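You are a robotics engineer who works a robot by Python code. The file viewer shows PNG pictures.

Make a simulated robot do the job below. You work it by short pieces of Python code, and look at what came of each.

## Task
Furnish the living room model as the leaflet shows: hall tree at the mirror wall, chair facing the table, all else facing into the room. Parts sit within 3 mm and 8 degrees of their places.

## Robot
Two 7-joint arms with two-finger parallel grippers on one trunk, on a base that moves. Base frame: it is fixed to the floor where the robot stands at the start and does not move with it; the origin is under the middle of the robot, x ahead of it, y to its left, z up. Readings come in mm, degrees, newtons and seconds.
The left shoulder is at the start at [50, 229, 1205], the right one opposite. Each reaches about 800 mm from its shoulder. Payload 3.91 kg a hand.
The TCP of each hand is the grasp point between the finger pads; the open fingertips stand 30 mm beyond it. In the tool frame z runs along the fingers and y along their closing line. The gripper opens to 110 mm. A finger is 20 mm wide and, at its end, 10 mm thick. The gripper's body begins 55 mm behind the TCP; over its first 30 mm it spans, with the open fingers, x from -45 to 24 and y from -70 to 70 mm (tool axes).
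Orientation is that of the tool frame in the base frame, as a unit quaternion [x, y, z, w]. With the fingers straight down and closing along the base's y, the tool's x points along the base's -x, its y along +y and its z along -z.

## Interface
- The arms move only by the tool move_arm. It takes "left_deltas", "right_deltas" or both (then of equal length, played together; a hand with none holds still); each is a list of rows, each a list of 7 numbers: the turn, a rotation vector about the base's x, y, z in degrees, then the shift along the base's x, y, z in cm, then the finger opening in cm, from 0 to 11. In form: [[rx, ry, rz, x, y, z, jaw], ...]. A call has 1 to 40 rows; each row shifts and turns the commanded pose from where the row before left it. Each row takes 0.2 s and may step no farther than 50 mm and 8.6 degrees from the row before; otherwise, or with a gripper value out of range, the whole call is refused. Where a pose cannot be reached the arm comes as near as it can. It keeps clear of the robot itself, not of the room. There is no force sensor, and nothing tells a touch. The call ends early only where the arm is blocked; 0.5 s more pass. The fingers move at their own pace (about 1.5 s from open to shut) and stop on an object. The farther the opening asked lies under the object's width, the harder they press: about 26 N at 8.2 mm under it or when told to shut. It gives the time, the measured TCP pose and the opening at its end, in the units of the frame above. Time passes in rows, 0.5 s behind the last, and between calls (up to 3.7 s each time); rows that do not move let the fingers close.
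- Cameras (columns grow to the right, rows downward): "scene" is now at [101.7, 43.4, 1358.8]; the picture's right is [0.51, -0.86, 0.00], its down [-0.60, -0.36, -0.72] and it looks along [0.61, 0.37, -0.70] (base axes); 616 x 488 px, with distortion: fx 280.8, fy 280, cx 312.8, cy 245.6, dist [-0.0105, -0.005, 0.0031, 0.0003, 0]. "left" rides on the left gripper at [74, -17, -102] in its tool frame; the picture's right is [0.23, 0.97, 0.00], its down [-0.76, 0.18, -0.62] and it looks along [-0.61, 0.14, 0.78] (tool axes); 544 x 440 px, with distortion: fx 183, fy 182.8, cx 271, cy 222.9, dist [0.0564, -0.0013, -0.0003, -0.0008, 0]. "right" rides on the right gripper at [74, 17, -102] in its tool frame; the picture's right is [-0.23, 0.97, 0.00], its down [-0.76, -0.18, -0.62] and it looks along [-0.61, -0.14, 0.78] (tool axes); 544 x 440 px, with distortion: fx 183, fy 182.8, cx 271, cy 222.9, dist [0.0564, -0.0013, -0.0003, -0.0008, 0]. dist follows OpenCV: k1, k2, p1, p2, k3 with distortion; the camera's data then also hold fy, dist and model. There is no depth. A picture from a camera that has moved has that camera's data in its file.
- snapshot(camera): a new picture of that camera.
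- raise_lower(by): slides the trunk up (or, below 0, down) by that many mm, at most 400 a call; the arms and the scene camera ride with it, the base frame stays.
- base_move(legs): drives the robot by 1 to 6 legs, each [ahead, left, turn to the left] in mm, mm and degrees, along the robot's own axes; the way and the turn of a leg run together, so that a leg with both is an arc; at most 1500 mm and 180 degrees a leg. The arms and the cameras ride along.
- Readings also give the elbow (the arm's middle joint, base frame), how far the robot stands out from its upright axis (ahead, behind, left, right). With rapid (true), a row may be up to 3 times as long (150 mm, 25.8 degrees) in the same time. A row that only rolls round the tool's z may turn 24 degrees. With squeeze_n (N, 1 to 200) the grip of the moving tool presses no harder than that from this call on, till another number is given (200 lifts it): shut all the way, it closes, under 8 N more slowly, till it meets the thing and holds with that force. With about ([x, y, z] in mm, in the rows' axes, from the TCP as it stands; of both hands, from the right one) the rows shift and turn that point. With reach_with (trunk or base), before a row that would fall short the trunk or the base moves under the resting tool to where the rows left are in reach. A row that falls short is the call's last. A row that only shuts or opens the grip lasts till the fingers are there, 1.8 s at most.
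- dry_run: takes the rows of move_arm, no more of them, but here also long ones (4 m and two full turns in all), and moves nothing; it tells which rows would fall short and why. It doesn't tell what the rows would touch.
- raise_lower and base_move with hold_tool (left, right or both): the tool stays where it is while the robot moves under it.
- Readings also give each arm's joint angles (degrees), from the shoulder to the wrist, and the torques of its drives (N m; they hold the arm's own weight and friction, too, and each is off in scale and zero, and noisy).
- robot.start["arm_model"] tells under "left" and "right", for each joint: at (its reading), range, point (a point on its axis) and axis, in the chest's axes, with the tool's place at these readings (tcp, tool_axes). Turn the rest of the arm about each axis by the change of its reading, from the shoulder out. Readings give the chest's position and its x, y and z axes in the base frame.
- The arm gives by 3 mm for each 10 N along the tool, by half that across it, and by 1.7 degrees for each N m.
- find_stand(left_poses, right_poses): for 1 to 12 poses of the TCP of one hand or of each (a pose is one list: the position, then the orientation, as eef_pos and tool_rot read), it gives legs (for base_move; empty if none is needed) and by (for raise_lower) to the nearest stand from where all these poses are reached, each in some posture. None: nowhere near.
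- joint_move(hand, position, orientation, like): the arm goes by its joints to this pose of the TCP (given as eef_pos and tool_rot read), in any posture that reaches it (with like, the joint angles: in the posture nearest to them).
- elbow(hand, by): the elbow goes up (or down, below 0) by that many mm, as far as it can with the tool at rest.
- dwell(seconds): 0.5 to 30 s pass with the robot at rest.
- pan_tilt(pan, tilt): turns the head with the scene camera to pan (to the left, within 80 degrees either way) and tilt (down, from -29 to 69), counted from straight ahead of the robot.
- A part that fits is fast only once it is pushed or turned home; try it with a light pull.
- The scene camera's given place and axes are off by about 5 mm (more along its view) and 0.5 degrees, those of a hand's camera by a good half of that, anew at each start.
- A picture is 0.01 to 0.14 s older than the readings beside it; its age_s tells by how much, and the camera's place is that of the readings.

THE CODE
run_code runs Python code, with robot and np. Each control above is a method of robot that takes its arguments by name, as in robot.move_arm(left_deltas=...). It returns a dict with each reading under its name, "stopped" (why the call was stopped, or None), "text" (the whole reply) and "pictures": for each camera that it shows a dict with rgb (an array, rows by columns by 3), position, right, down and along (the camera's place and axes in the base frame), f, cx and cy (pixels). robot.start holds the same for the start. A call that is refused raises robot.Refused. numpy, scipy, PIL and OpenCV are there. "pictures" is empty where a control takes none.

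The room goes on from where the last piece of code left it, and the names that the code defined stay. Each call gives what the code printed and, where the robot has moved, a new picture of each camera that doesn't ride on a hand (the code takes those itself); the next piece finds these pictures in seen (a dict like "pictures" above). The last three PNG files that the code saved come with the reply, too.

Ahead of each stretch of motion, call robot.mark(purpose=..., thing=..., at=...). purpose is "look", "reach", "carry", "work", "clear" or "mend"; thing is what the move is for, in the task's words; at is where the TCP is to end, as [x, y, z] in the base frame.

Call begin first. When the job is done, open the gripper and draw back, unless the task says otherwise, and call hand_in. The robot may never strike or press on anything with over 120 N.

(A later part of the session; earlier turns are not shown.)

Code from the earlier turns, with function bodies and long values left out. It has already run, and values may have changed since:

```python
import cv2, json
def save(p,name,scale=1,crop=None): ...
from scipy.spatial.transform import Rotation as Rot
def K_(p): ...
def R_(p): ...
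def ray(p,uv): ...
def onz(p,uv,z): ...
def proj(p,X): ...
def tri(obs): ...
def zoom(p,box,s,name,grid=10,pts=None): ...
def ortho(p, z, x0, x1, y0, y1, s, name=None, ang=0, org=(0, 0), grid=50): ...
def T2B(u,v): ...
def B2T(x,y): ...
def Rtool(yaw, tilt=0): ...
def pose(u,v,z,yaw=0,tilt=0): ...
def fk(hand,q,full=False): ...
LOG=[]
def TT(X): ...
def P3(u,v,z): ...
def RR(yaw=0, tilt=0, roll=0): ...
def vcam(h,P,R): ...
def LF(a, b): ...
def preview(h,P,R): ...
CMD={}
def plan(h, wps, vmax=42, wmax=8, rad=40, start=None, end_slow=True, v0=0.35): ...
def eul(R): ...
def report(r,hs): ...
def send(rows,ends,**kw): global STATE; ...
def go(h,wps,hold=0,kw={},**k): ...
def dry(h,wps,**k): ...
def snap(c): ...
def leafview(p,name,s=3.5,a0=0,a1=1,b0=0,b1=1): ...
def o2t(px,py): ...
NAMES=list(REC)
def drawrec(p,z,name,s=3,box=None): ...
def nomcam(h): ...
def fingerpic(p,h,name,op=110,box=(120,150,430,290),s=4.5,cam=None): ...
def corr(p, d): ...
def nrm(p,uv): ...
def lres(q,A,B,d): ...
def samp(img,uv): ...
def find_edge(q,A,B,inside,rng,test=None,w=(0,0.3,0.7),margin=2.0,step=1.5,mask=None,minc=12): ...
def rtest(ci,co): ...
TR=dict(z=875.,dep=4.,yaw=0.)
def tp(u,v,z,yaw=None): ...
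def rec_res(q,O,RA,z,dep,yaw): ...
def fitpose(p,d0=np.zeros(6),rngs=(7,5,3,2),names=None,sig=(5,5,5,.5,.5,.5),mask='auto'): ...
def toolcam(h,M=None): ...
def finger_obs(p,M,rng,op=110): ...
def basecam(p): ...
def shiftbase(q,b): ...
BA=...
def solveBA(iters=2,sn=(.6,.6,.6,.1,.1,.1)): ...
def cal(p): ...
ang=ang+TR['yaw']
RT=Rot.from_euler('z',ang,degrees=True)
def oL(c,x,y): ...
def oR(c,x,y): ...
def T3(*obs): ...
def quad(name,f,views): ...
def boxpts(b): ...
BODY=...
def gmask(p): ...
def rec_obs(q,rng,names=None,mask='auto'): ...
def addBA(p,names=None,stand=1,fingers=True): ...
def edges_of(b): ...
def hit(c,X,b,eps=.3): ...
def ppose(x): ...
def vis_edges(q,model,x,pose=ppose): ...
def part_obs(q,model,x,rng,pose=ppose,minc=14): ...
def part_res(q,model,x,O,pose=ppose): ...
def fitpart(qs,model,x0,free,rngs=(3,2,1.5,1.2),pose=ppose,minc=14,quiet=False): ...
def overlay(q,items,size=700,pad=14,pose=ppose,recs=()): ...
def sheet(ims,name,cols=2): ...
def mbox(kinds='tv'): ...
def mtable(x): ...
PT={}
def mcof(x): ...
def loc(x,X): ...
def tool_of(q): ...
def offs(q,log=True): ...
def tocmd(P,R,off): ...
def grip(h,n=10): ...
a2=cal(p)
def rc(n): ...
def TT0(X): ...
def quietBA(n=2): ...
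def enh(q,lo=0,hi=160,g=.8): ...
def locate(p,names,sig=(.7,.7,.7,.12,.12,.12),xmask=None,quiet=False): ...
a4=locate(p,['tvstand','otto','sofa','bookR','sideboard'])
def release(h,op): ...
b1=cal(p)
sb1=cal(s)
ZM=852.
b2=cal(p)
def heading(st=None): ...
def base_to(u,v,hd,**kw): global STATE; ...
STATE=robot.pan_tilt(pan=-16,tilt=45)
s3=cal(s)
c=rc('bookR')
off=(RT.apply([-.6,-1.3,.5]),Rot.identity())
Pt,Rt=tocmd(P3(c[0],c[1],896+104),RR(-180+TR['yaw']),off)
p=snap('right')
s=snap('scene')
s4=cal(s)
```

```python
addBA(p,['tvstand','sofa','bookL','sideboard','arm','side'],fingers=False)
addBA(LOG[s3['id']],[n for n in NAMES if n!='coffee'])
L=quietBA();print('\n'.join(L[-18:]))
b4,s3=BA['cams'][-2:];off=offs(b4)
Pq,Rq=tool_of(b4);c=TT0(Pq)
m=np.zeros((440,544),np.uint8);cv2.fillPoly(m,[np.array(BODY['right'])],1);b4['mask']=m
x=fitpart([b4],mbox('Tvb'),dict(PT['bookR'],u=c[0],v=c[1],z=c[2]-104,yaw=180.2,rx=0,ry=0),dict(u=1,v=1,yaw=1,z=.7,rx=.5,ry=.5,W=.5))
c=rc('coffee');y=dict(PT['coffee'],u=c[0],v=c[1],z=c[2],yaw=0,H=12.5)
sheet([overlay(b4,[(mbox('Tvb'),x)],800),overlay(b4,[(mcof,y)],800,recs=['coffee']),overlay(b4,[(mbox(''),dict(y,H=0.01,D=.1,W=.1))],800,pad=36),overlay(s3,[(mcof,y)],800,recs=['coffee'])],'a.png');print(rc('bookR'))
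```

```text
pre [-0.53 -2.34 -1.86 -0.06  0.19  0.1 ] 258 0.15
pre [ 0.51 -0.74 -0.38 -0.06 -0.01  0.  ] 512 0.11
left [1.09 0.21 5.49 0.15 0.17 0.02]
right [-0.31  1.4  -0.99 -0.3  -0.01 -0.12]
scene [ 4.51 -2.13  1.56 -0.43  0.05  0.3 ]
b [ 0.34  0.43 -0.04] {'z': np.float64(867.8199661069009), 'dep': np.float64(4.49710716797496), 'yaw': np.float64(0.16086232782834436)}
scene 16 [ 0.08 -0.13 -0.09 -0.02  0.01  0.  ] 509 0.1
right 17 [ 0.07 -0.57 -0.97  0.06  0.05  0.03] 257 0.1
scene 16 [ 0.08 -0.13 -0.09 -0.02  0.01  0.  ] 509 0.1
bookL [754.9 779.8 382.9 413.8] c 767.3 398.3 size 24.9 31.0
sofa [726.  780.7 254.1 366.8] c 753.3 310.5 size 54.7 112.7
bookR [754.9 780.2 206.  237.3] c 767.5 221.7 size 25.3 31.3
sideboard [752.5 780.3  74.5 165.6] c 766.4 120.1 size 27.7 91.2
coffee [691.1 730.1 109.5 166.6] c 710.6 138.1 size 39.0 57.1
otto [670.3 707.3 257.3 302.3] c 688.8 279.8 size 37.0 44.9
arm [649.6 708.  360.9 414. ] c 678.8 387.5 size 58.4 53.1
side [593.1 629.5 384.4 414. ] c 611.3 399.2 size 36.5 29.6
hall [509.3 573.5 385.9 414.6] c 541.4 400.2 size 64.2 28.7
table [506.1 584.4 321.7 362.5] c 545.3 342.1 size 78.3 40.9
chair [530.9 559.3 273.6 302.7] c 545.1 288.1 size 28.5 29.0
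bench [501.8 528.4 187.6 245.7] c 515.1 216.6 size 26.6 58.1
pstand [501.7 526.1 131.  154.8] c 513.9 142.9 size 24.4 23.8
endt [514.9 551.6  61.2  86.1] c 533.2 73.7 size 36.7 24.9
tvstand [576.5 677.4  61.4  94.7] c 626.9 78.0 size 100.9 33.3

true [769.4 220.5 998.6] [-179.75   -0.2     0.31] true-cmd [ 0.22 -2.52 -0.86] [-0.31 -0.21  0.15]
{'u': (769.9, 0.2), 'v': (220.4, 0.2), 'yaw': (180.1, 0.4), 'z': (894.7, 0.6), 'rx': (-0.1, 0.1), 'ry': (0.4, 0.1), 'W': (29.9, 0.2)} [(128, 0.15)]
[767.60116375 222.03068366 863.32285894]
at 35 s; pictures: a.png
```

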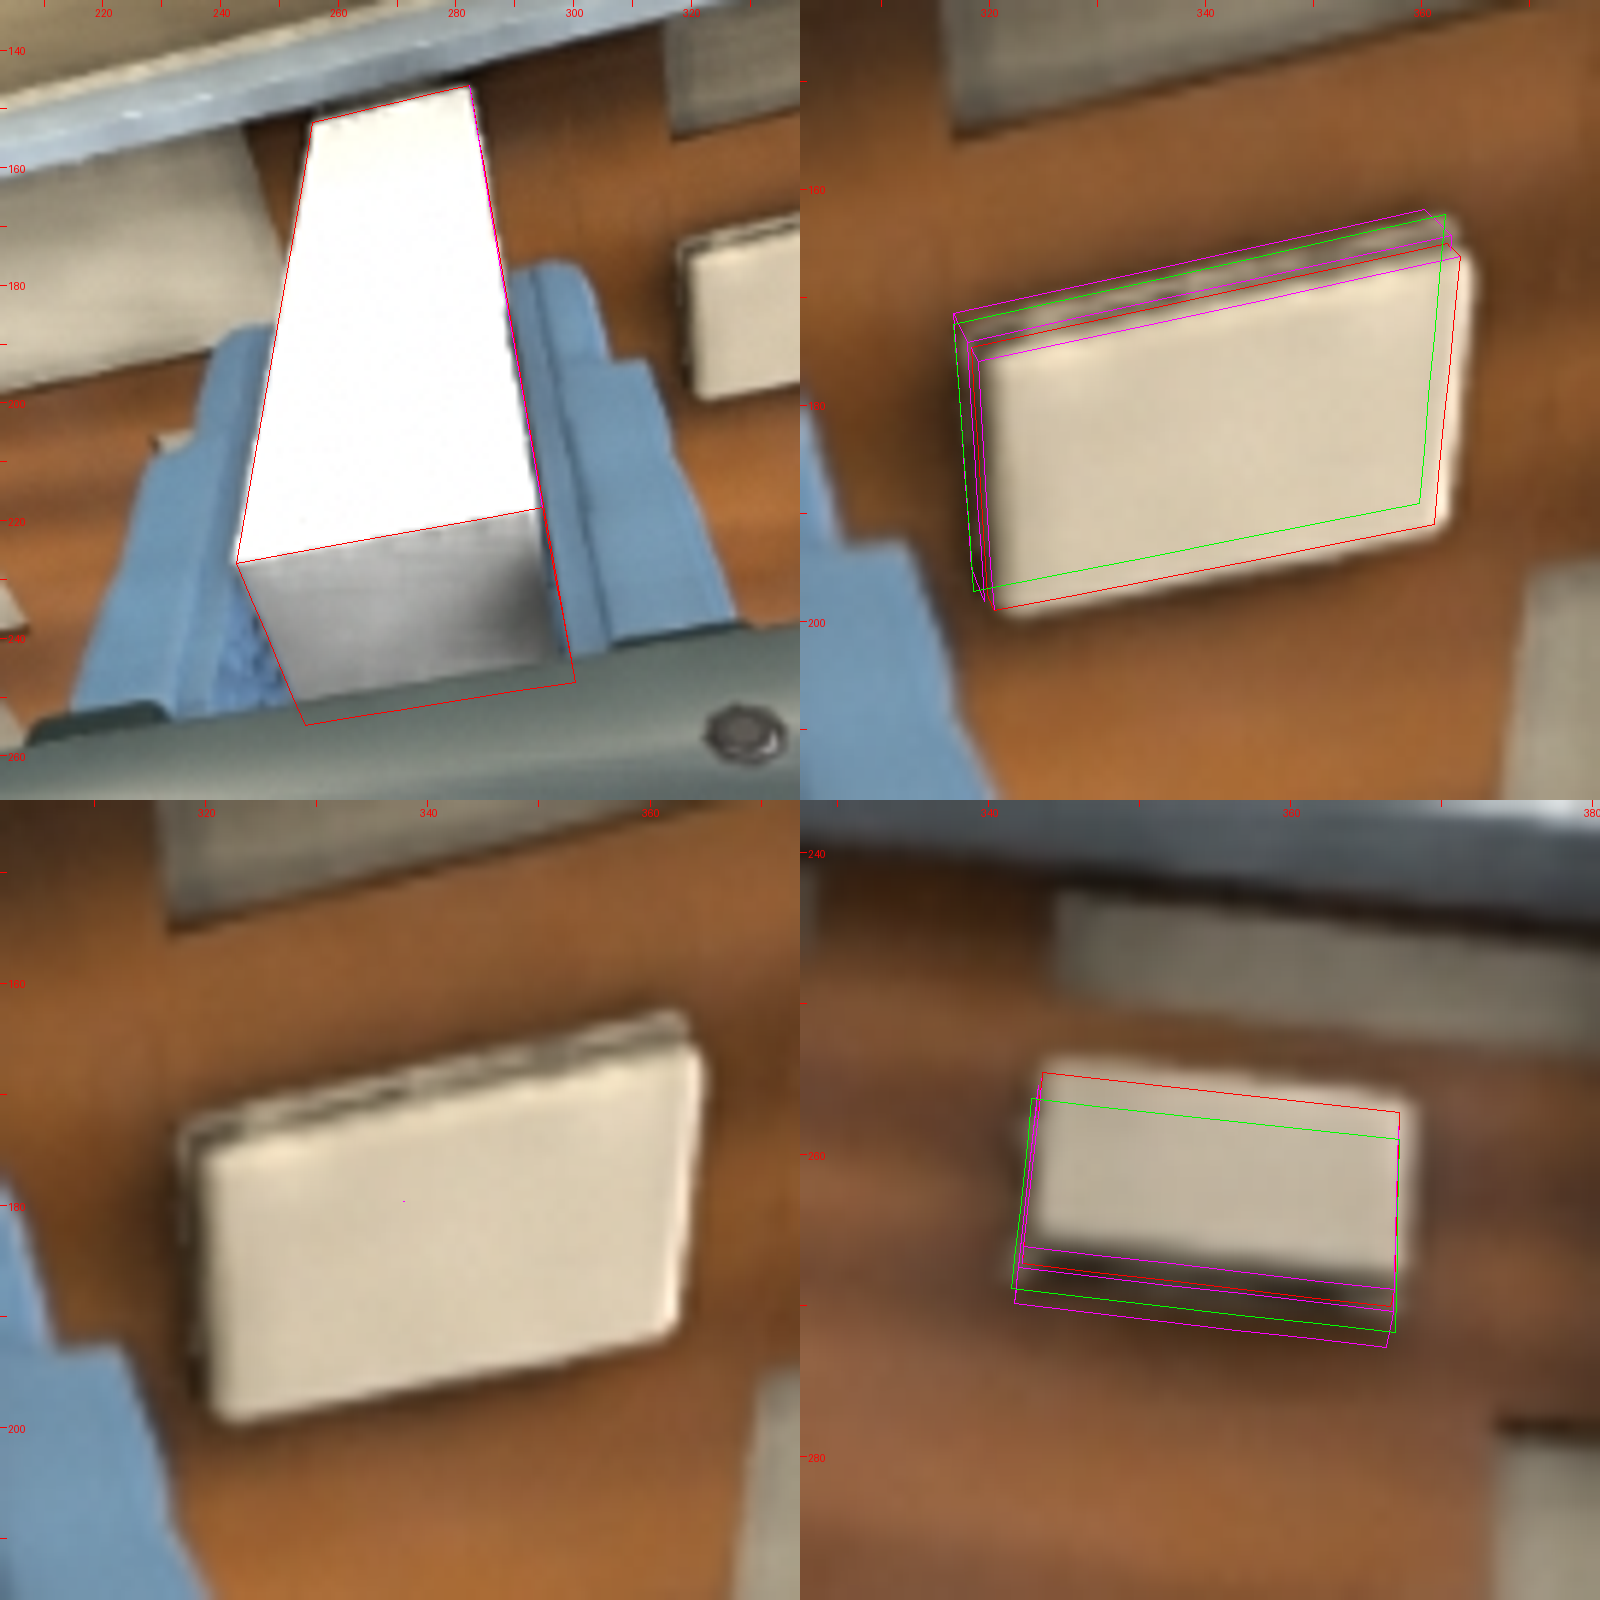

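```python
csc,clf,crt,cs2,cl1,cr1,a1,a3,b4,s3=BA['cams']
def mcush(x): return [((-x['D']/2,x['D']/2,-x['W']/2,x['W']/2,x['H']-.6,x['H']),'T')]
ref=fitpart([a1,csc,crt,cs2,cr1],mcush,dict(PT['coffee'],z=ZM,H=12),dict(u=2,v=2,yaw=2,D=2,W=2,H=2,rx=3,ry=3),minc=8)
NN=[n for n in NAMES if n not in('coffee','bookR')]
s4=locate(LOG[s4['id']],NN,sig=(1,1,1,.15,.15,.15));sb1=locate(LOG[sb1['id']],NN,sig=(1,1,1,.15,.15,.15))
now=fitpart([b4,s3,s4,sb1],mcush,dict(y,H=ref['H'],z=865),dict(u=2,v=2,z=3,yaw=2,D=2,W=2,rx=4,ry=4),minc=8)
print(rc('coffee'))
sheet([overlay(q,[(mcush,now)],700,recs=['coffee']) for q in (b4,s3,sb1)]+[overlay(a1,[(mcush,ref)],700)],'a.png')
```

```text
{'u': (642.7, 0.2), 'v': (-3.3, 0.3), 'yaw': (-54.6, 0.4), 'D': (35.1, 0.5), 'W': (54.9, 0.2), 'H': (11.4, 0.4), 'rx': (-0.4, 0.8), 'ry': (-1.6, 1.5)} [(95, 0.14), (31, 0.16), (27, 0.18), (41, 0.22), (49, 0.14)]
loc [ 0.05 -0.16 -0.06 -0.02 -0.   -0.01] 493 0.11
loc [ 0.06 -0.2   0.45 -0.02  0.   -0.  ] 535 0.11
{'u': (711.7, 0.2), 'v': (137.4, 0.2), 'z': (866.5, 0.2), 'yaw': (-0.1, 0.4), 'D': (37.3, 0.2), 'W': (55.0, 0.3), 'rx': (-0.1, 0.7), 'ry': (0.8, 0.5)} [(81, 0.11), (42, 0.13), (42, 0.14), (43, 0.1)]
[710.92222583 138.25620265 863.32285894]
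at 35 s; pictures: a.png
```

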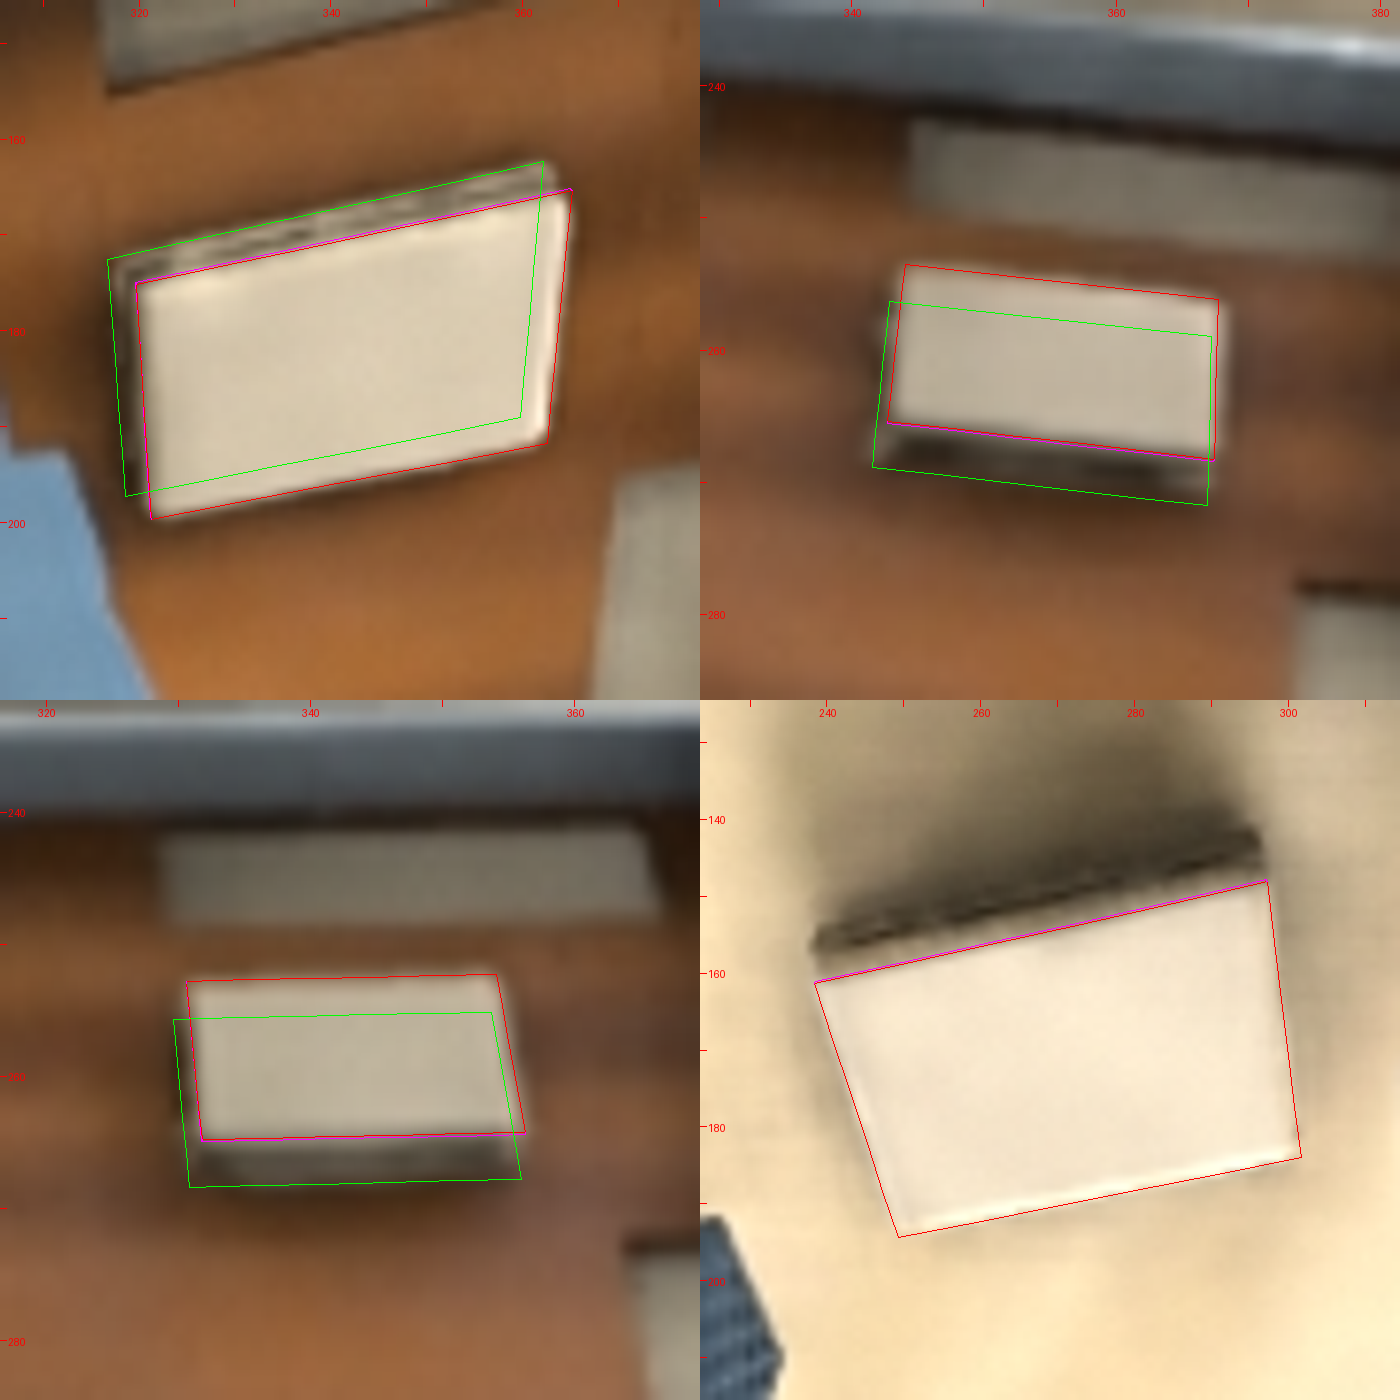

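```python
ZM=850.3
Pq,Rq=tool_of(b4);c=TT0(Pq)
x=fitpart([b4],mbox('Tvb'),dict(PT['bookR'],u=c[0],v=c[1],z=c[2]-106,H=130,yaw=180.2,rx=0,ry=0),dict(u=1,v=1,yaw=1,H=1,rx=.5,ry=.5,W=.5))
def intool(q,x):
    Pq,Rq=tool_of(q);P,R=ppose(x);return Rq.inv().apply(P-Pq),Rq.inv()*R
def fromtool(q,G):
    Pq,Rq=tool_of(q);c=TT0(Pq+Rq.apply(G[0]));e=(RT.inv()*Rq*G[1]).as_euler('ZYX',degrees=True)
    return dict(u=c[0],v=c[1],z=c[2],yaw=e[0],ry=e[1],rx=e[2])
def show(d): print({k:round(float(v),2) for k,v in d.items() if k[0]!='_'})
G=intool(b4,x);print(G[0].round(2),G[1].as_euler('ZYX',degrees=True).round(2))
def toolfor(G,c,yaw):
    R=RT*Rot.from_euler('z',yaw,degrees=True)*G[1].inv();return P3(*c)-R.apply(G[0]),R
c=rc('bookR')
Pt,Rt=tocmd(*toolfor(G,[c[0],c[1],TR['z']+2.5],180+TR['yaw']),off)
go('right',[(Pt+[0,0,18],Rt,0),(Pt,Rt,0)],vmax=10,rad=4)
p=snap('right');b5=locate(p,['tvstand','sofa','bookL','sideboard','arm','side']);off=offs(b5);show(fromtool(b5,G));print(c)
s5=locate(snap('scene'),NN,sig=(1,1,1,.15,.15,.15))
xx=dict(x,**fromtool(b5,G))
sheet([overlay(b5,[(mbox('Tvb'),xx)],800),overlay(s5,[(mbox('Tvb'),dict(xx,H=25))],800,pad=6,recs=['bookR'])],'a.png')
```

```text
{'u': (769.3, 0.2), 'v': (220.5, 0.2), 'yaw': (180.1, 0.4), 'H': (129.7, 0.6), 'rx': (-0.1, 0.1), 'ry': (0.2, 0.2), 'W': (30.0, 0.2)} [(128, 0.16)]
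[ -0.49  -0.6  106.  ] [-1.7982e+02 -3.0000e-02  1.7958e+02]
right cmd [767.9 224.7 977.2] [-1.7981e+02  2.3000e-01  1.1000e-01] | got [767.5 222.8 977.9] [-1.7967e+02  1.6000e-01  3.3000e-01] open 29.7 q [83.7, 27.6, -86.2, 66.0, -95.4, 88.9, 63.2]
t 36.6 chest z 1206.8 stopped: None
loc [ 0.24 -1.81 -0.24 -0.04  0.06  0.05] 244 0.1
true [768.7 222.3 977.1] [-179.65    0.25    0.44] true-cmd [ 0.79 -2.49 -0.08] [-0.33  0.01  0.16]
{'u': 767.77, 'v': 222.03, 'z': 871.09, 'yaw': -179.83, 'ry': -0.21, 'rx': 0.02}
[767.60116375 222.03068366 863.32285894]
loc [ 0.13 -0.17 -0.37 -0.02 -0.   -0.02] 476 0.11
at 37 s; pictures: scene, a.png
```

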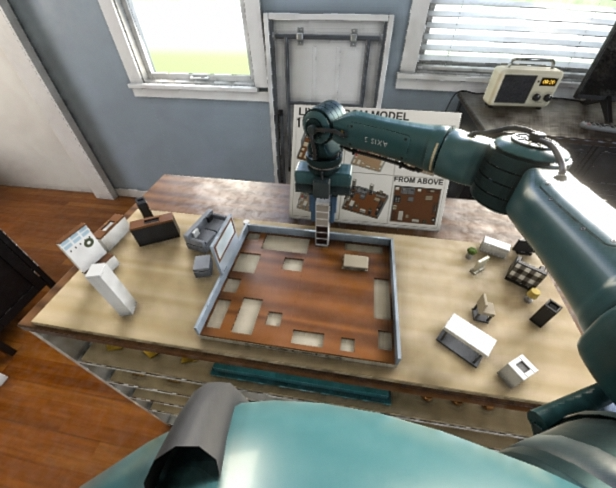

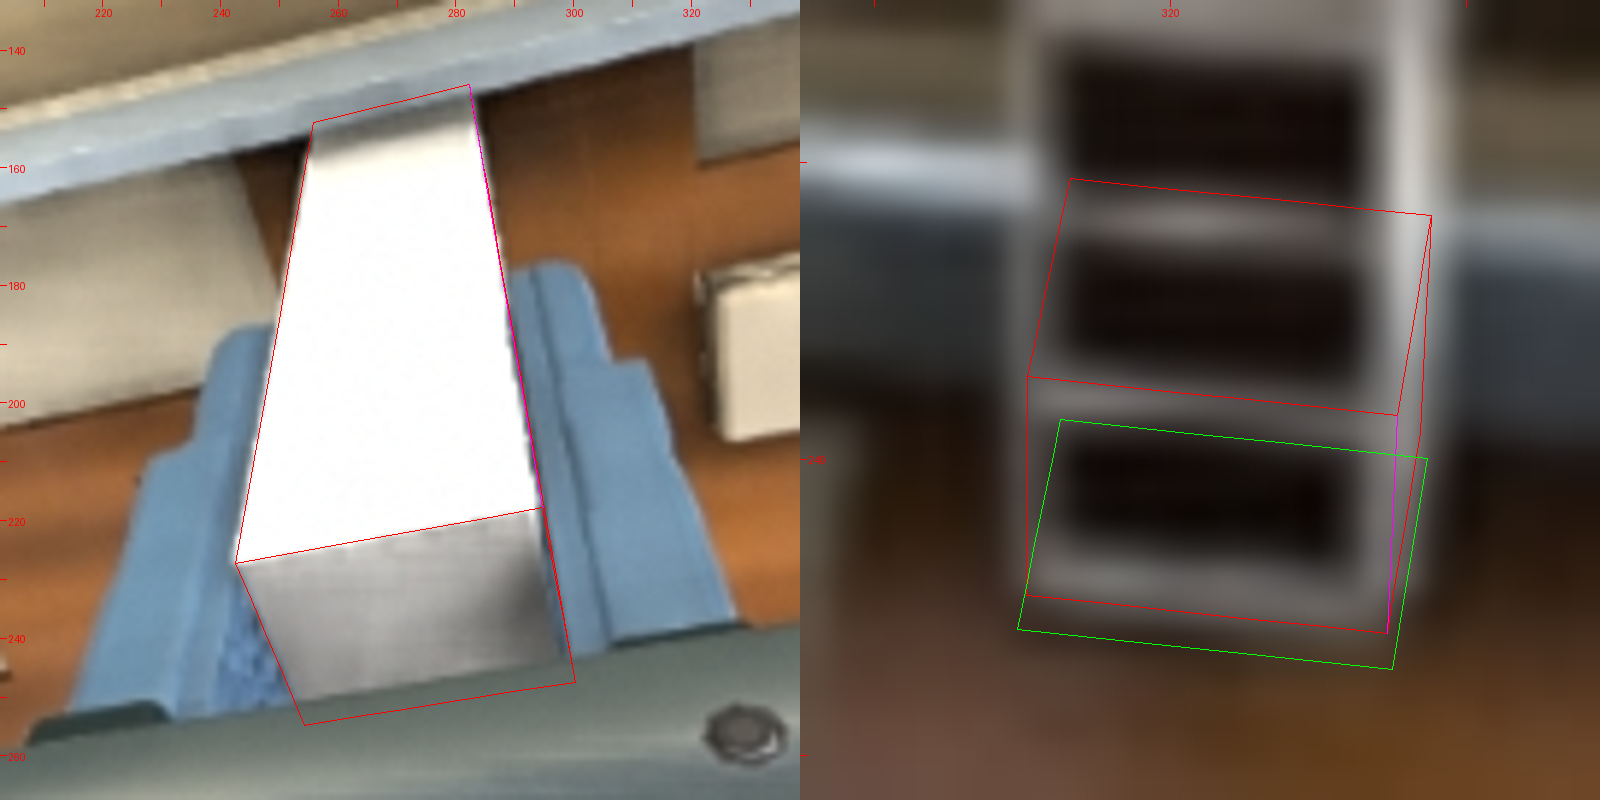

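```python
Pt,Rt=CMD['right'][0]+RT.apply([-.1,0,-7.9]),CMD['right'][1]
go('right',[(Pt,Rt,0)],vmax=5)
p=snap('right');b6=locate(p,['tvstand','sofa','bookL','sideboard','arm','side']);off=offs(b6);show(fromtool(b6,G))
def fkb(st,h):
    A=np.array(st['chest axes']).T;P,R=fk(h,st[h+'_joint angles']);return np.array(st['chest position'])+A@P,Rot.from_matrix(A@R)
for q in (a1,a2,a3,a4,b1,b2,b4,b5,b6): print(q['id'],TT(fkb(q['st'],'right')[0]),eul(fkb(q['st'],'right')[1]),'vis',TT(tool_of(q)[0]),'cmd',TT(q['cmd'][0]))
xx=dict(x,**fromtool(b6,G));b6['mask']=m
sheet([overlay(b6,[(mbox('Tvb'),xx)],800)],'a.png')
```

```text
right cmd [767.8 224.7 969.3] [-1.7981e+02  2.3000e-01  1.1000e-01] | got [768.  222.9 969.1] [-1.7967e+02  1.6000e-01  3.3000e-01] open 29.7 q [83.0, 27.4, -86.4, 65.7, -95.7, 88.2, 63.0]
t 37.6 chest z 1206.9 stopped: None
loc [ 0.38 -0.79 -0.78 -0.02  0.05  0.07] 243 0.11
true [768.9 222.2 969.9] [-179.67    0.25    0.39] true-cmd [ 1.05 -2.53  0.65] [-0.28  0.02  0.14]
{'u': 767.91, 'v': 222.08, 'z': 863.93, 'yaw': -179.85, 'ry': -0.22, 'rx': -0.03}
8 [643.5  -4.7 929.3] [-53.87  -0.    -0.06] vis [643.6  -4.  928.8] cmd [643.  -3. 928.]
9 [642.5  -2.4 887.5] [-5.44e+01  2.00e-02 -7.00e-02] vis [641.4  -2.3 886.8] cmd [641.3  -1.4 886.5]
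10 [711.5 138.5 910.5] [ 0.02  0.27 -0.15] vis [709.2 138.6 909.9] cmd [710.6 139.1 909.3]
11 [712.3 137.7 901. ] [-0.04 -0.17  0.16] vis [710.9 137.5 901. ] cmd [711.9 138.9 898.3]
12 [ 586.7 -200.2 1027.8] [-8.626e+01 -1.400e-01  7.000e-02] vis [ 587.3 -199.9 1027.3] cmd [ 587.7 -197.5 1027.8]
14 [ 585.4 -197.3  955.5] [-8.782e+01 -1.000e-01 -8.000e-02] vis [ 586.1 -197.   956.3] cmd [ 586.9 -194.9  955.4]
17 [768.2 221.3 999.2] [-179.85   -0.29    0.27] vis [769.4 220.5 998.6] cmd [769.2 223.  999.5]
19 [767.1 222.6 977.3] [-179.79    0.22    0.31] vis [768.7 222.3 977.1] cmd [767.9 224.7 977.2]
21 [766.6 223.1 969.9] [-179.66    0.29    0.32] vis [768.9 222.2 969.9] cmd [767.8 224.7 969.3]
at 38 s; pictures: scene, a.png
```

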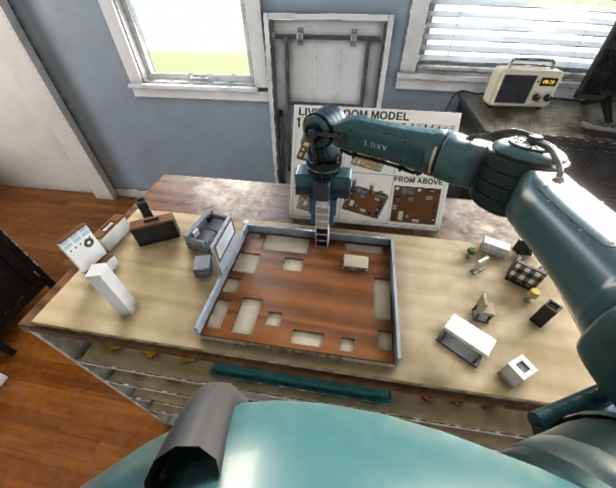

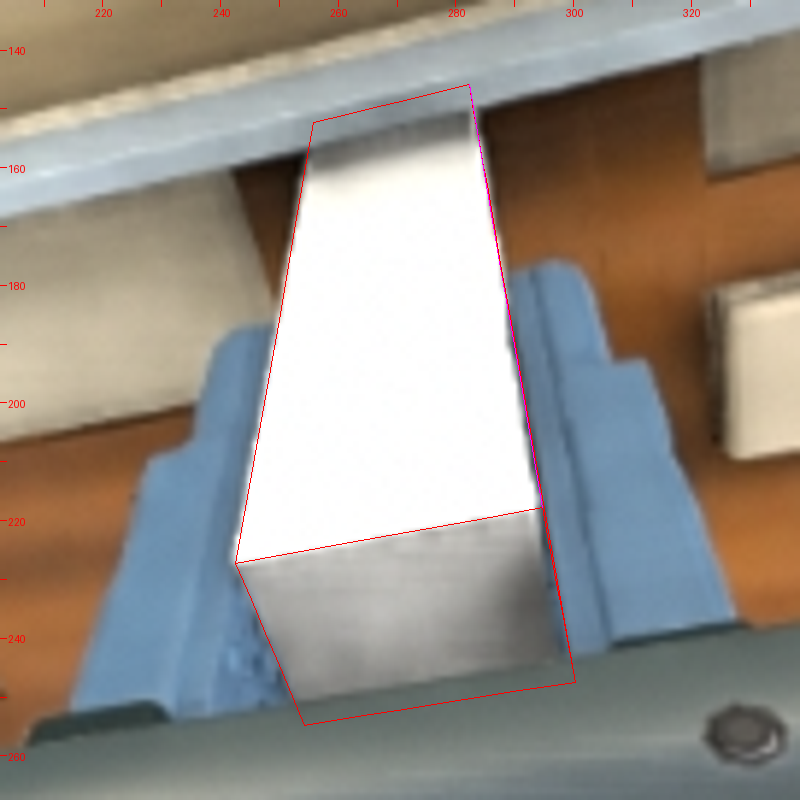

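```python
ZM=849.9;DZ=14.0
def marm(x):
    D,W=x['D'],x['W']
    return [((-D/2,-D/2+x['tb'],-W/2,W/2,0,x['H']),'Tvb'),((-D/2+x['tb'],D/2,W/2-x['ta'],W/2,0,x['Ha']),'Tvb'),((-D/2+x['tb'],D/2,-W/2,-W/2+x['ta'],0,x['Ha']),'Tvb'),((-D/2+x['tb'],D/2,-W/2+x['ta'],W/2-x['ta'],0,x['Hs']),'tb')]
b1=cal(LOG[12]);b3=cal(LOG[15])
PT['arm']=fitpart([b1,cs2,cr1,s3,csc],marm,dict(u=740,v=-242,z=ZM,yaw=-32,D=51.5,W=56.5,H=54,tb=9,ta=8,Ha=38,Hs=26),dict(u=3,v=3,yaw=3,D=1,W=1,H=2,tb=2,ta=2,Ha=2,Hs=3),rngs=(2.5,2,1.5,1.2))
PT['side']=fitpart([b1,cs2,cr1,s3,csc,crt,b3],mbox('Tvb'),dict(u=509,v=-146,z=ZM,yaw=35,D=28,W=35,H=41),dict(u=3,v=3,yaw=3,D=1,W=1,H=2),minc=8)
sheet([overlay(q,[(marm,PT['arm'])],600) for q in (b1,cs2,cr1,s3)],'a.png')
sheet([overlay(q,[(mbox('Tvb'),PT['side'])],600) for q in (b1,b3,cr1,s3)],'b.png')
def mwalls(x): return [((x['u0'],x['u1'],x['vl'],x['vl']+x['t'],0,x['H']),'T'),((x['u0'],x['u1'],x['vr']-x['t'],x['vr'],0,x['H']),'T'),((x['u1']-x['t'],x['u1'],x['vr'],x['vl'],0,x['H']),'T'),((x['m0'],x['m1'],x['vl'],x['vl']+x['t'],x['H'],x['Hm']),'Tv')]
WL=fitpart([b4,b6,a1,a3,cs2,cr1,s3,csc,cl1],mwalls,dict(u=0,v=0,z=TR['z'],yaw=0,u0=494,u1=791,vl=417.5,vr=58,t=7,H=22,m0=620,m1=735,Hm=105),dict(u0=3,u1=3,vl=3,vr=3,t=1,H=2,m0=3,m1=5,Hm=3,yaw=.3,v=.1),minc=20)
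sheet([overlay(q,[(mwalls,WL)],800,pad=5) for q in (b4,cr1,s3,cs2)],'c.png')
```

```text
{'u': (741.7, 0.3), 'v': (-240.3, 0.2), 'yaw': (-30.6, 0.3), 'D': (51.1, 0.6), 'W': (56.1, 0.2), 'H': (58.9, 0.3), 'tb': (0.4, 0.3), 'ta': (8.9, 0.2), 'Ha': (37.4, 0.5), 'Hs': (23.0, 0.7)} [(177, 0.37), (135, 0.24), (101, 0.3), (151, 0.37), (80, 0.27)]
{'u': (508.5, 0.1), 'v': (-145.6, 0.1), 'yaw': (34.7, 0.4), 'D': (29.7, 0.2), 'W': (36.2, 0.2), 'H': (42.4, 0.2)} [(114, 0.52), (75, 0.21), (85, 0.42), (71, 0.19), (61, 0.22), (43, 0.38), (75, 0.81)]
{'u0': (493.8, 0.4), 'u1': (790.0, 0.1), 'vl': (416.2, 0.3), 'vr': (56.7, 0.3), 't': (6.0, 0.1), 'H': (20.9, 0.1), 'm0': (624.6, 0.3), 'm1': (722.5, 0.2), 'Hm': (105.5, 0.2), 'yaw': (0.1, 0.0), 'v': (-0.0, 0.1)} [(144, 0.16), (152, 0.16), (40, 0.24), (11, 0.17), (195, 0.19), (138, 0.1), (182, 0.23), (161, 0.31), (46, 0.15)]
at 38 s; pictures: a.png, b.png, c.png
```

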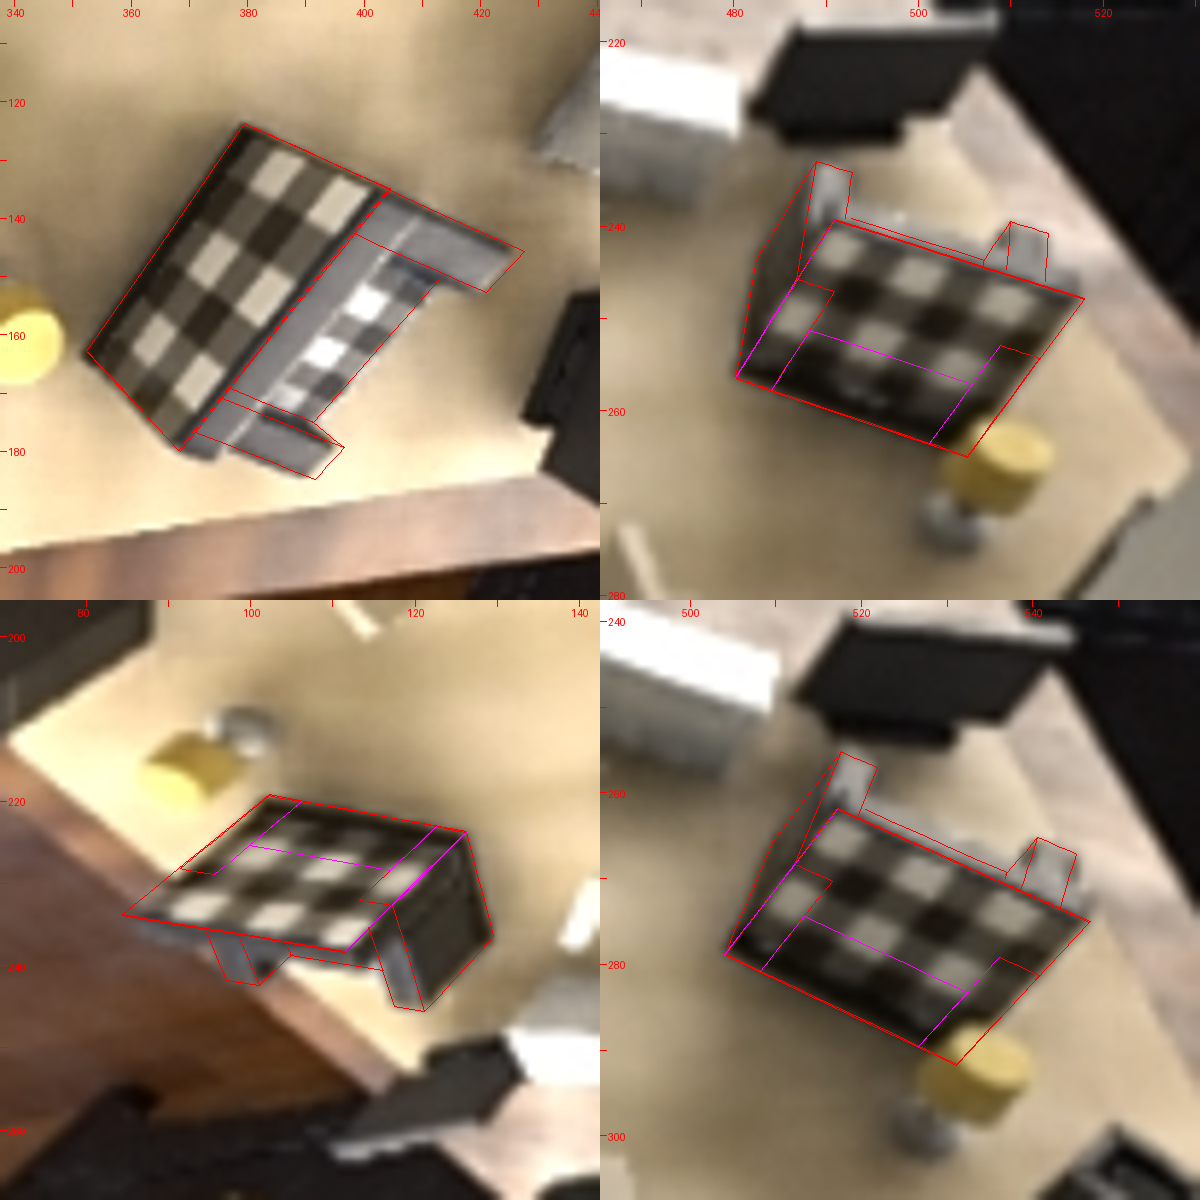

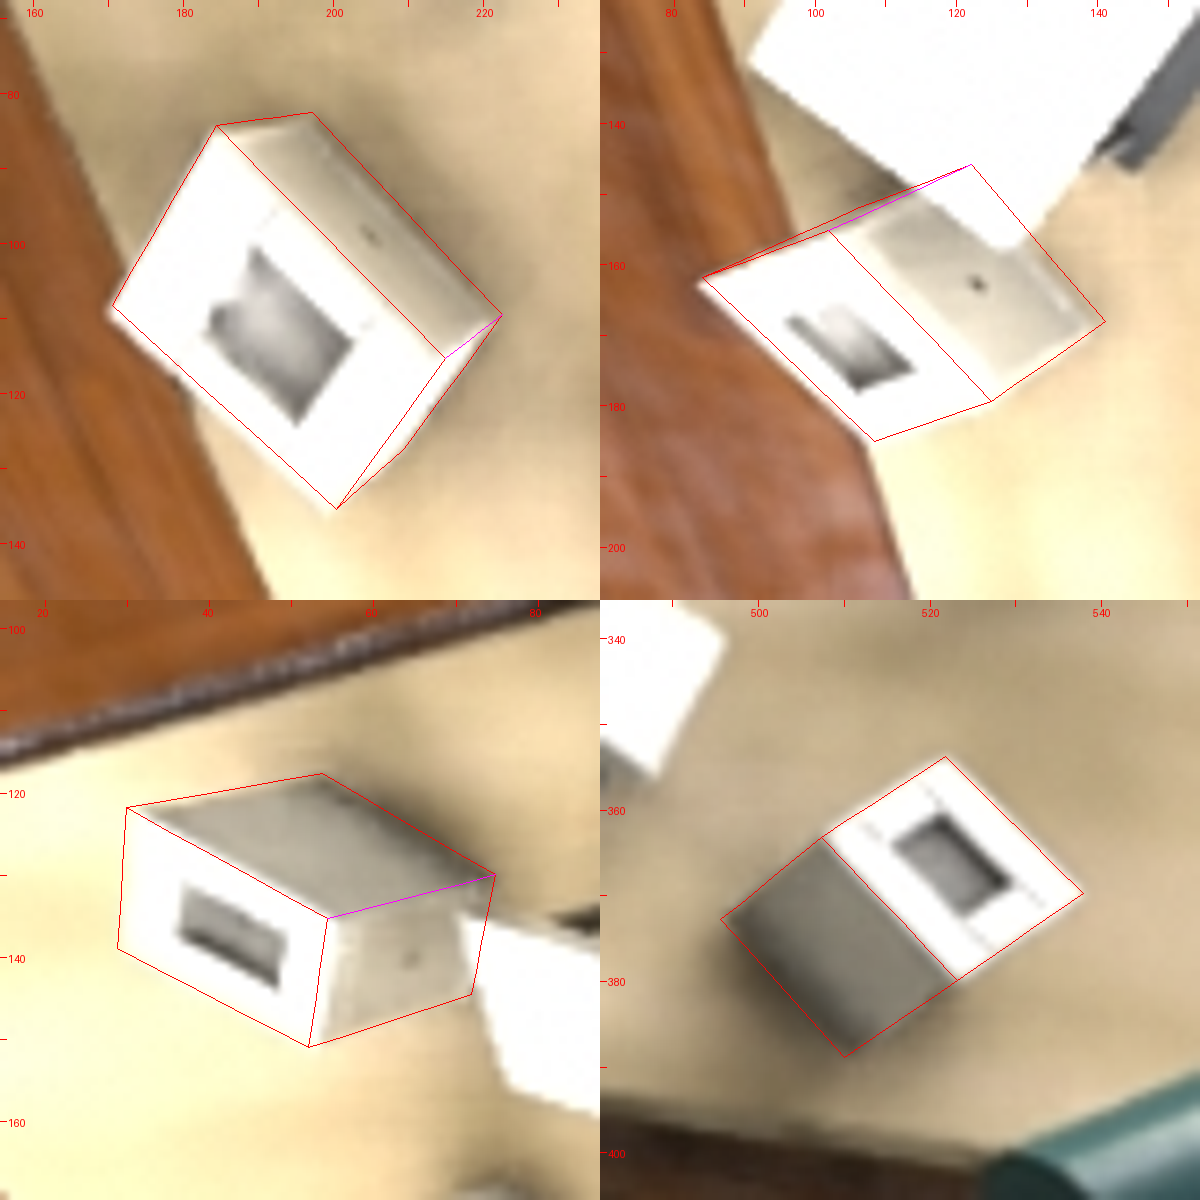

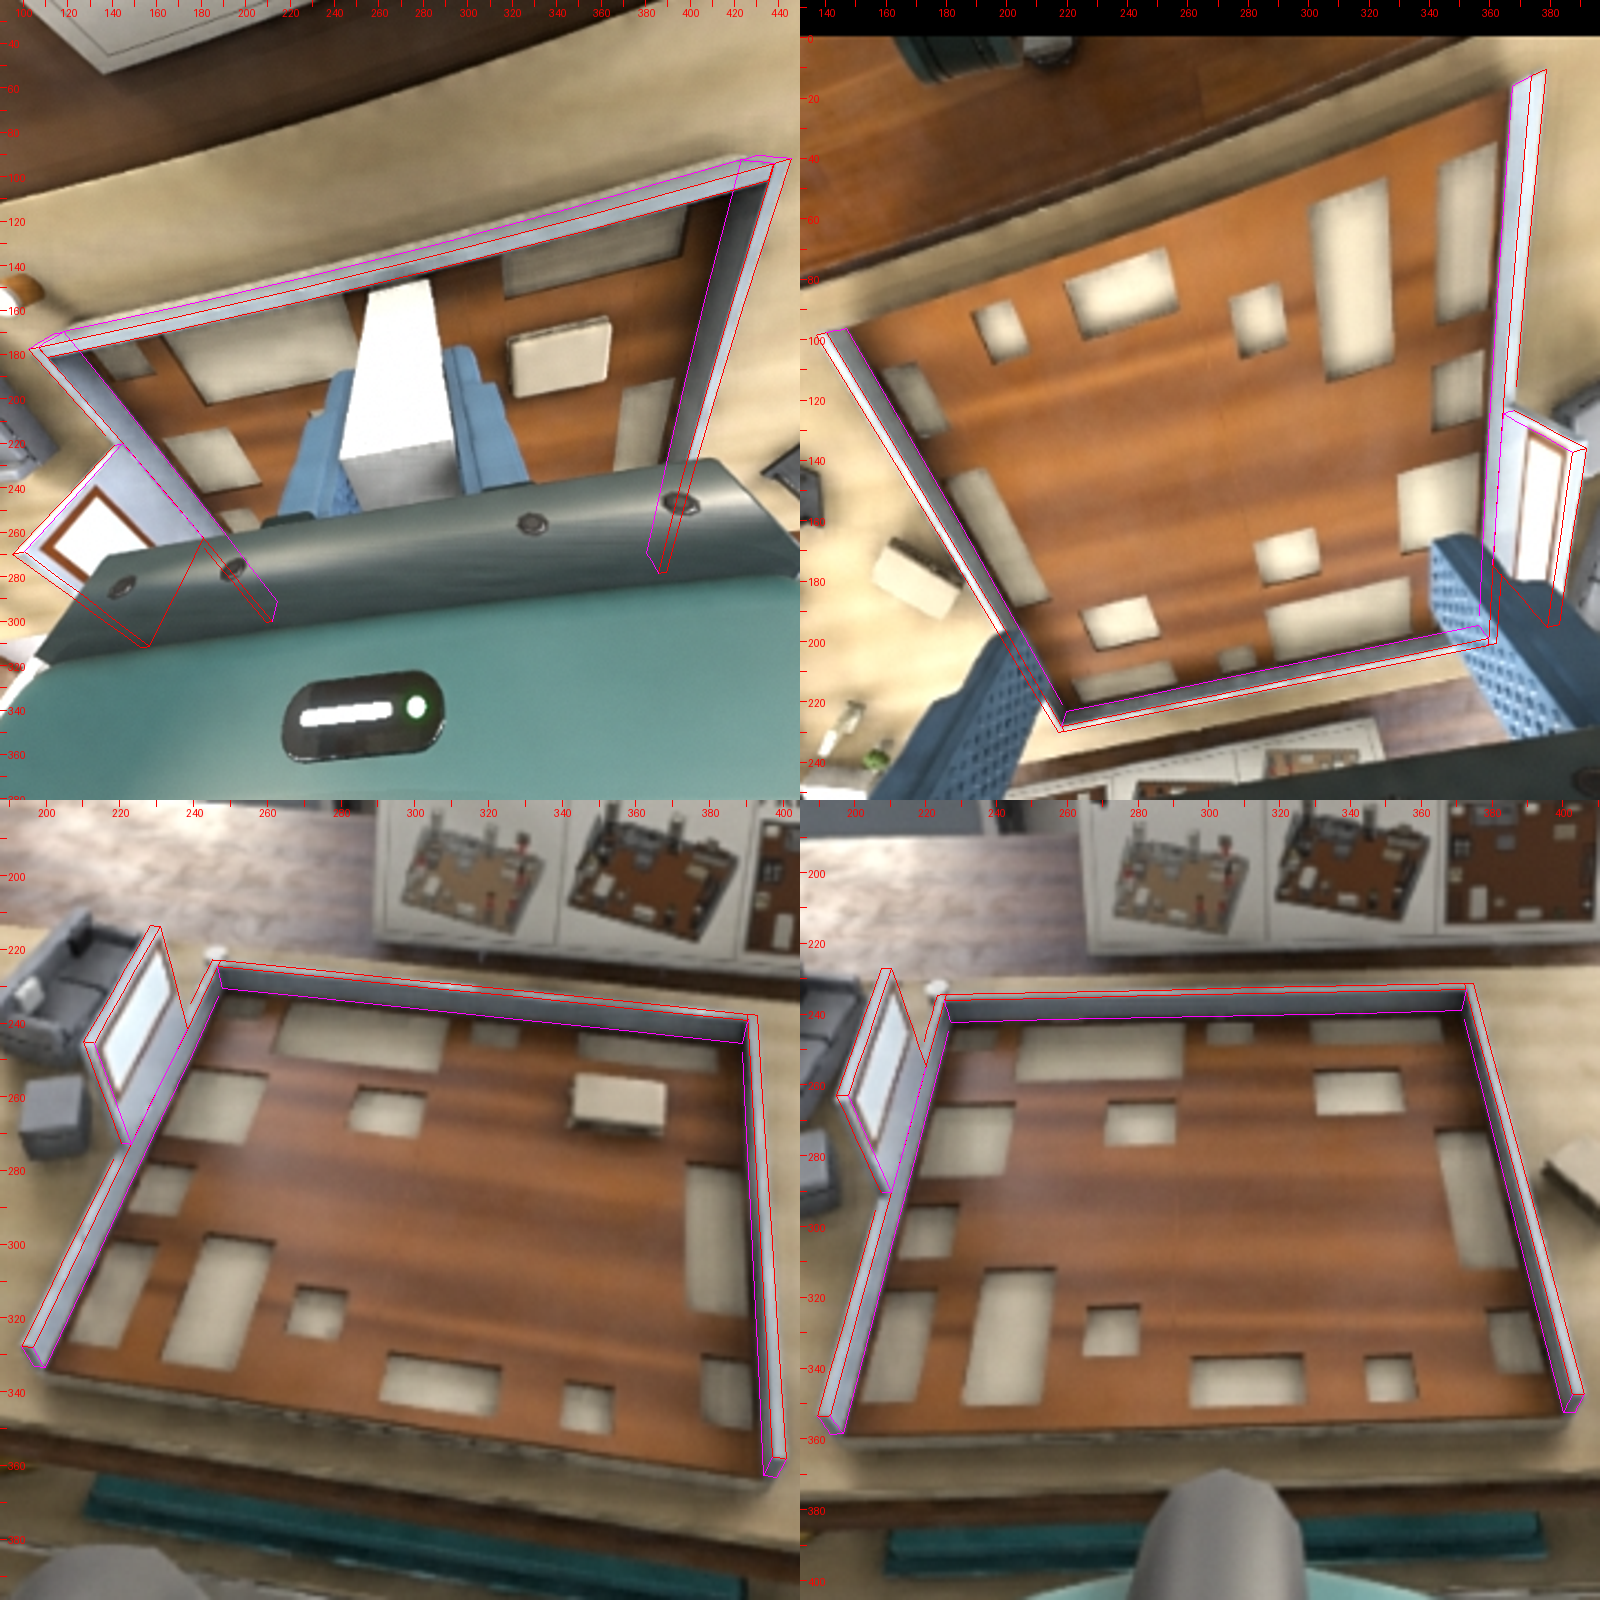

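```python
def surf(b,st=5):
    g=[np.linspace(b[2*i],b[2*i+1],max(2,int(abs(b[2*i+1]-b[2*i])/st)+2)) for i in range(3)]
    X=np.stack(np.meshgrid(*g,indexing='ij'),-1);m=np.zeros(X.shape[:3],bool);m[[0,-1]]=True;m[:,[0,-1]]=True;m[:,:,[0,-1]]=True
    return X[m]
_HP={}
def handpts(h,op):
    k=(h,round(op))
    if k not in _HP:
        s=-1 if h=='left' else 1;o=op/2;D={}
        D['finger']=np.concatenate([surf(b,4) for t in(-1,1) for b in[(-10,10,t*o,t*(o+10),0,30),(-11,11,t*o,t*(o+14),-42,0),(-14,14,t*o,t*(o+16),-56,-42)]])
        D['body']=np.concatenate([surf(b,7) for b in[(-45,24,-62,62,-85,-55),(-45,34,-63,63,-120,-85),(-45,45,-45,45,-240,-120)]])
        D['cam']=surf((57,110,s*19-26,s*19+26,-142,-86),7);_HP[k]=D
    return _HP[k]
def bb(u,v,yaw,D,W,H,z=None): return dict(u=u,v=v,yaw=yaw,D=D,W=W,H=H,z=ZM if z is None else z)
ZR=863.9
OBS={'mat':bb(650,240,0,500,1200,20,ZM-20),'floor':bb(642,237,0,297,372,TR['z']-ZM),
 'wallL':bb(642,420.3,0,297,6,39),'wallR':bb(642,54.8,0,297,6,39),'wallB':bb(786.6,237,0,6,372,39),'mirror':bb(673,420.3,0,98,7,124),
 'leaflet':dict(bb(877+8,138,0,16,420,300,ZM),ry=28),
 'coffee':bb(711,138,0,38,56,14,ZR),'bookR':bb(767.6,222,180,24,30,130,ZR),
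 'arm':bb(741.7,-240.3,-30.6,52,57,59),'side':bb(508.5,-145.6,34.7,29,36,42),'table':bb(552.7,-68.3,-35,39,78,50),'chair':bb(624,-119,-98,28,28,58),'pstand':bb(631,-233,45,23,23,62),
 'lamp':bb(680,-231,0,20,20,35),'plant':bb(790,-135,0,24,24,34),'sign':bb(750,-145,40,16,36,42),'bench':bb(822,-200,-31,26,57,30),'tv':bb(830,-274,0,14,58,43),
 'sofa':bb(763,521,-100,54,112,48),'otto':bb(658.5,486,-160,43,36,27),'sideboard':bb(722,766,0,90,27,46),'bookL':bb(531.7,600,105,24,30,130),'hall':bb(610,718,-100,28,63,124),'tvstand':bb(740.5,647,30,33,100,61),'endt':bb(820,733,40,36,24,48),'candle':bb(809,431,0,18,18,27)}
def sdf(o,X):
    P,R=ppose(o);L=R.inv().apply(X-P)-[0,0,o['H']/2];d=np.abs(L)-[o['D']/2,o['W']/2,o['H']/2]
    return np.linalg.norm(np.maximum(d,0),axis=1)+np.minimum(d.max(1),0)
def clear(h,wps,op=None,held=None,G=None,skip=(),start=None,thr=12,**k):
    rows,e=plan(h,wps,start=start,**k);P,R,j=start or CMD[h];best={}
    hp=None if held is None else G[0]+G[1].apply(surf((-OBS[held]['D']/2,OBS[held]['D']/2,-OBS[held]['W']/2,OBS[held]['W']/2,0,OBS[held]['H']),5))
    for i,r in enumerate(rows):
        for f in range(3):
            P=P+np.array(r[3:6])*10/3;R=Rot.from_rotvec(np.radians(r[:3])/3)*R
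            H=dict(handpts(h,op or r[6]*10))
            if hp is not None: H['held']=hp
            for pn,X in H.items():
                X=P+R.apply(X);c=X.mean(0);rad=np.linalg.norm(X-c,axis=1).max()
                for n,o in OBS.items():
                    if n==held or n in skip or sdf(o,c[None])[0]>rad+thr: continue
                    d=sdf(o,X).min()
                    if d<thr and d<best.get((pn,n),(99,))[0]: best[(pn,n)]=(round(float(d),1),i+1)
    print(len(rows),'rows; near:',best);return e
def grasp_pose(x,psi,tilt,htip,dx=0,dy=0):
    # tip centre at part coords (dx,dy,htip)
    P,R=ppose(x);Rt=RR(psi,tilt);return P+R.apply([dx,dy,htip])-Rt.apply([0,0,30]),Rt
def Gof(x,Pg,Rg): P,R=ppose(x);return Rg.inv().apply(P-Pg),Rg.inv()*R
x=PT['arm'];x.update(tb=9,H=55)
Pg,Rg=grasp_pose(x,x['yaw']-180,20,14,dx=-5);Gp=Gof(x,Pg,Rg)
c=rc('arm');Pp,Rp=toolfor(Gp,[c[0],c[1],ZR],-90)
P0,R0,_=CMD['right'];Z=np.array([0,0,1.])
w1=[(P0+85*Z,None,44),(P3(770,-150,1040),RR(-203,16),70),(Pg+55*Z,Rg,70),(Pg,Rg,70)]
e=clear('right',w1)
w2=[(Pg+85*Z,Rg,0),(P3(660,60,990),RR(-245,20),0),(Pp+RT.apply([0,-12,60]),Rp,0),(Pp+9*Z,Rp,0)]
clear('right',w2,op=56,held='arm',G=Gp,start=e)
clear('right',[(Pp,Rp,68),(Pp+RT.apply([0,-10,80]),Rp,68)],start=[Pp+9*Z,Rp,68],skip=['arm'])
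dry('right',w1+w2)
```

```text
18 rows; near: {('finger', 'bookR'): (4.2, 1), ('finger', 'arm'): (2.7, 16), ('finger', 'mat'): (10.6, 18)}
20 rows; near: {('held', 'mat'): (4.9, 1), ('held', 'mirror'): (3.2, 20), ('held', 'wallL'): (3.7, 20), ('held', 'floor'): (5.1, 20)}
5 rows; near: {}
35 every row is in reach
at 38 s; pictures: scene
```

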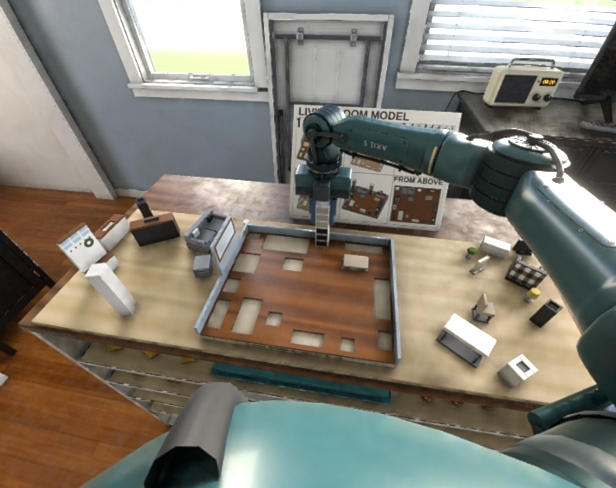

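```python
robot.mark(purpose="clear",thing="bookcase",at=list(P0+85*Z))
release('right',46)
robot.mark(purpose="reach",thing="armchair",at=list(Pg))
o=(RT.apply([0,-2,0]),Rot.identity())
go('right',[(P0+92*Z,None,46),(P3(770,-150,1040),RR(-203,16),72),(Pg+58*Z-o[0],Rg,72)],rad=25)
p=snap('right');c1=cal(p);off=offs(c1)
zoom(p,(20,0,544,280),3,'a.png',grid=20)
x=fitpart([c1],marm,PT['arm'],dict(u=3,v=3,yaw=3,D=.5,W=.5,H=2,tb=1,ta=1,Ha=1,Hs=2),rngs=(2.5,2,1.5,1.2))
sheet([overlay(c1,[(marm,x)],900)],'b.png')
```

```text
right cmd [767.8 224.7 969.3] [-1.7981e+02  2.3000e-01  1.1000e-01] | got [768.  223.8 969.2] [-1.7967e+02  1.6000e-01  3.3000e-01] open 45.6 q [82.9, 27.4, -86.4, 65.7, -95.8, 88.1, 63.1]
t 38.2 chest z 1206.8 stopped: None
right cmd [ 746.3 -241.   950.1] [149.38  20.     0.  ] | got [ 745.6 -243.2  949.1] [149.41  19.76  -0.  ] open 71.8 q [72.2, 78.6, -83.5, 58.5, -75.9, 94.9, 34.6]
t 42.0 chest z 1208.0 stopped: None
true [ 745.4 -243.4  949.8] [ 1.4941e+02  1.9700e+01 -5.0000e-02] true-cmd [-0.85 -2.46 -0.28] [-0.11 -0.28  0.02]
{'u': (739.4, 0.2), 'v': (-239.2, 0.1), 'yaw': (-30.6, 0.2), 'D': (50.8, 0.4), 'W': (57.2, 0.2), 'H': (56.3, 0.4), 'tb': (12.0, 0.2), 'ta': (11.0, 0.1), 'Ha': (37.0, 0.4), 'Hs': (24.5, 0.5)} [(342, 0.15)]
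at 42 s; pictures: scene, a.png, b.png
```

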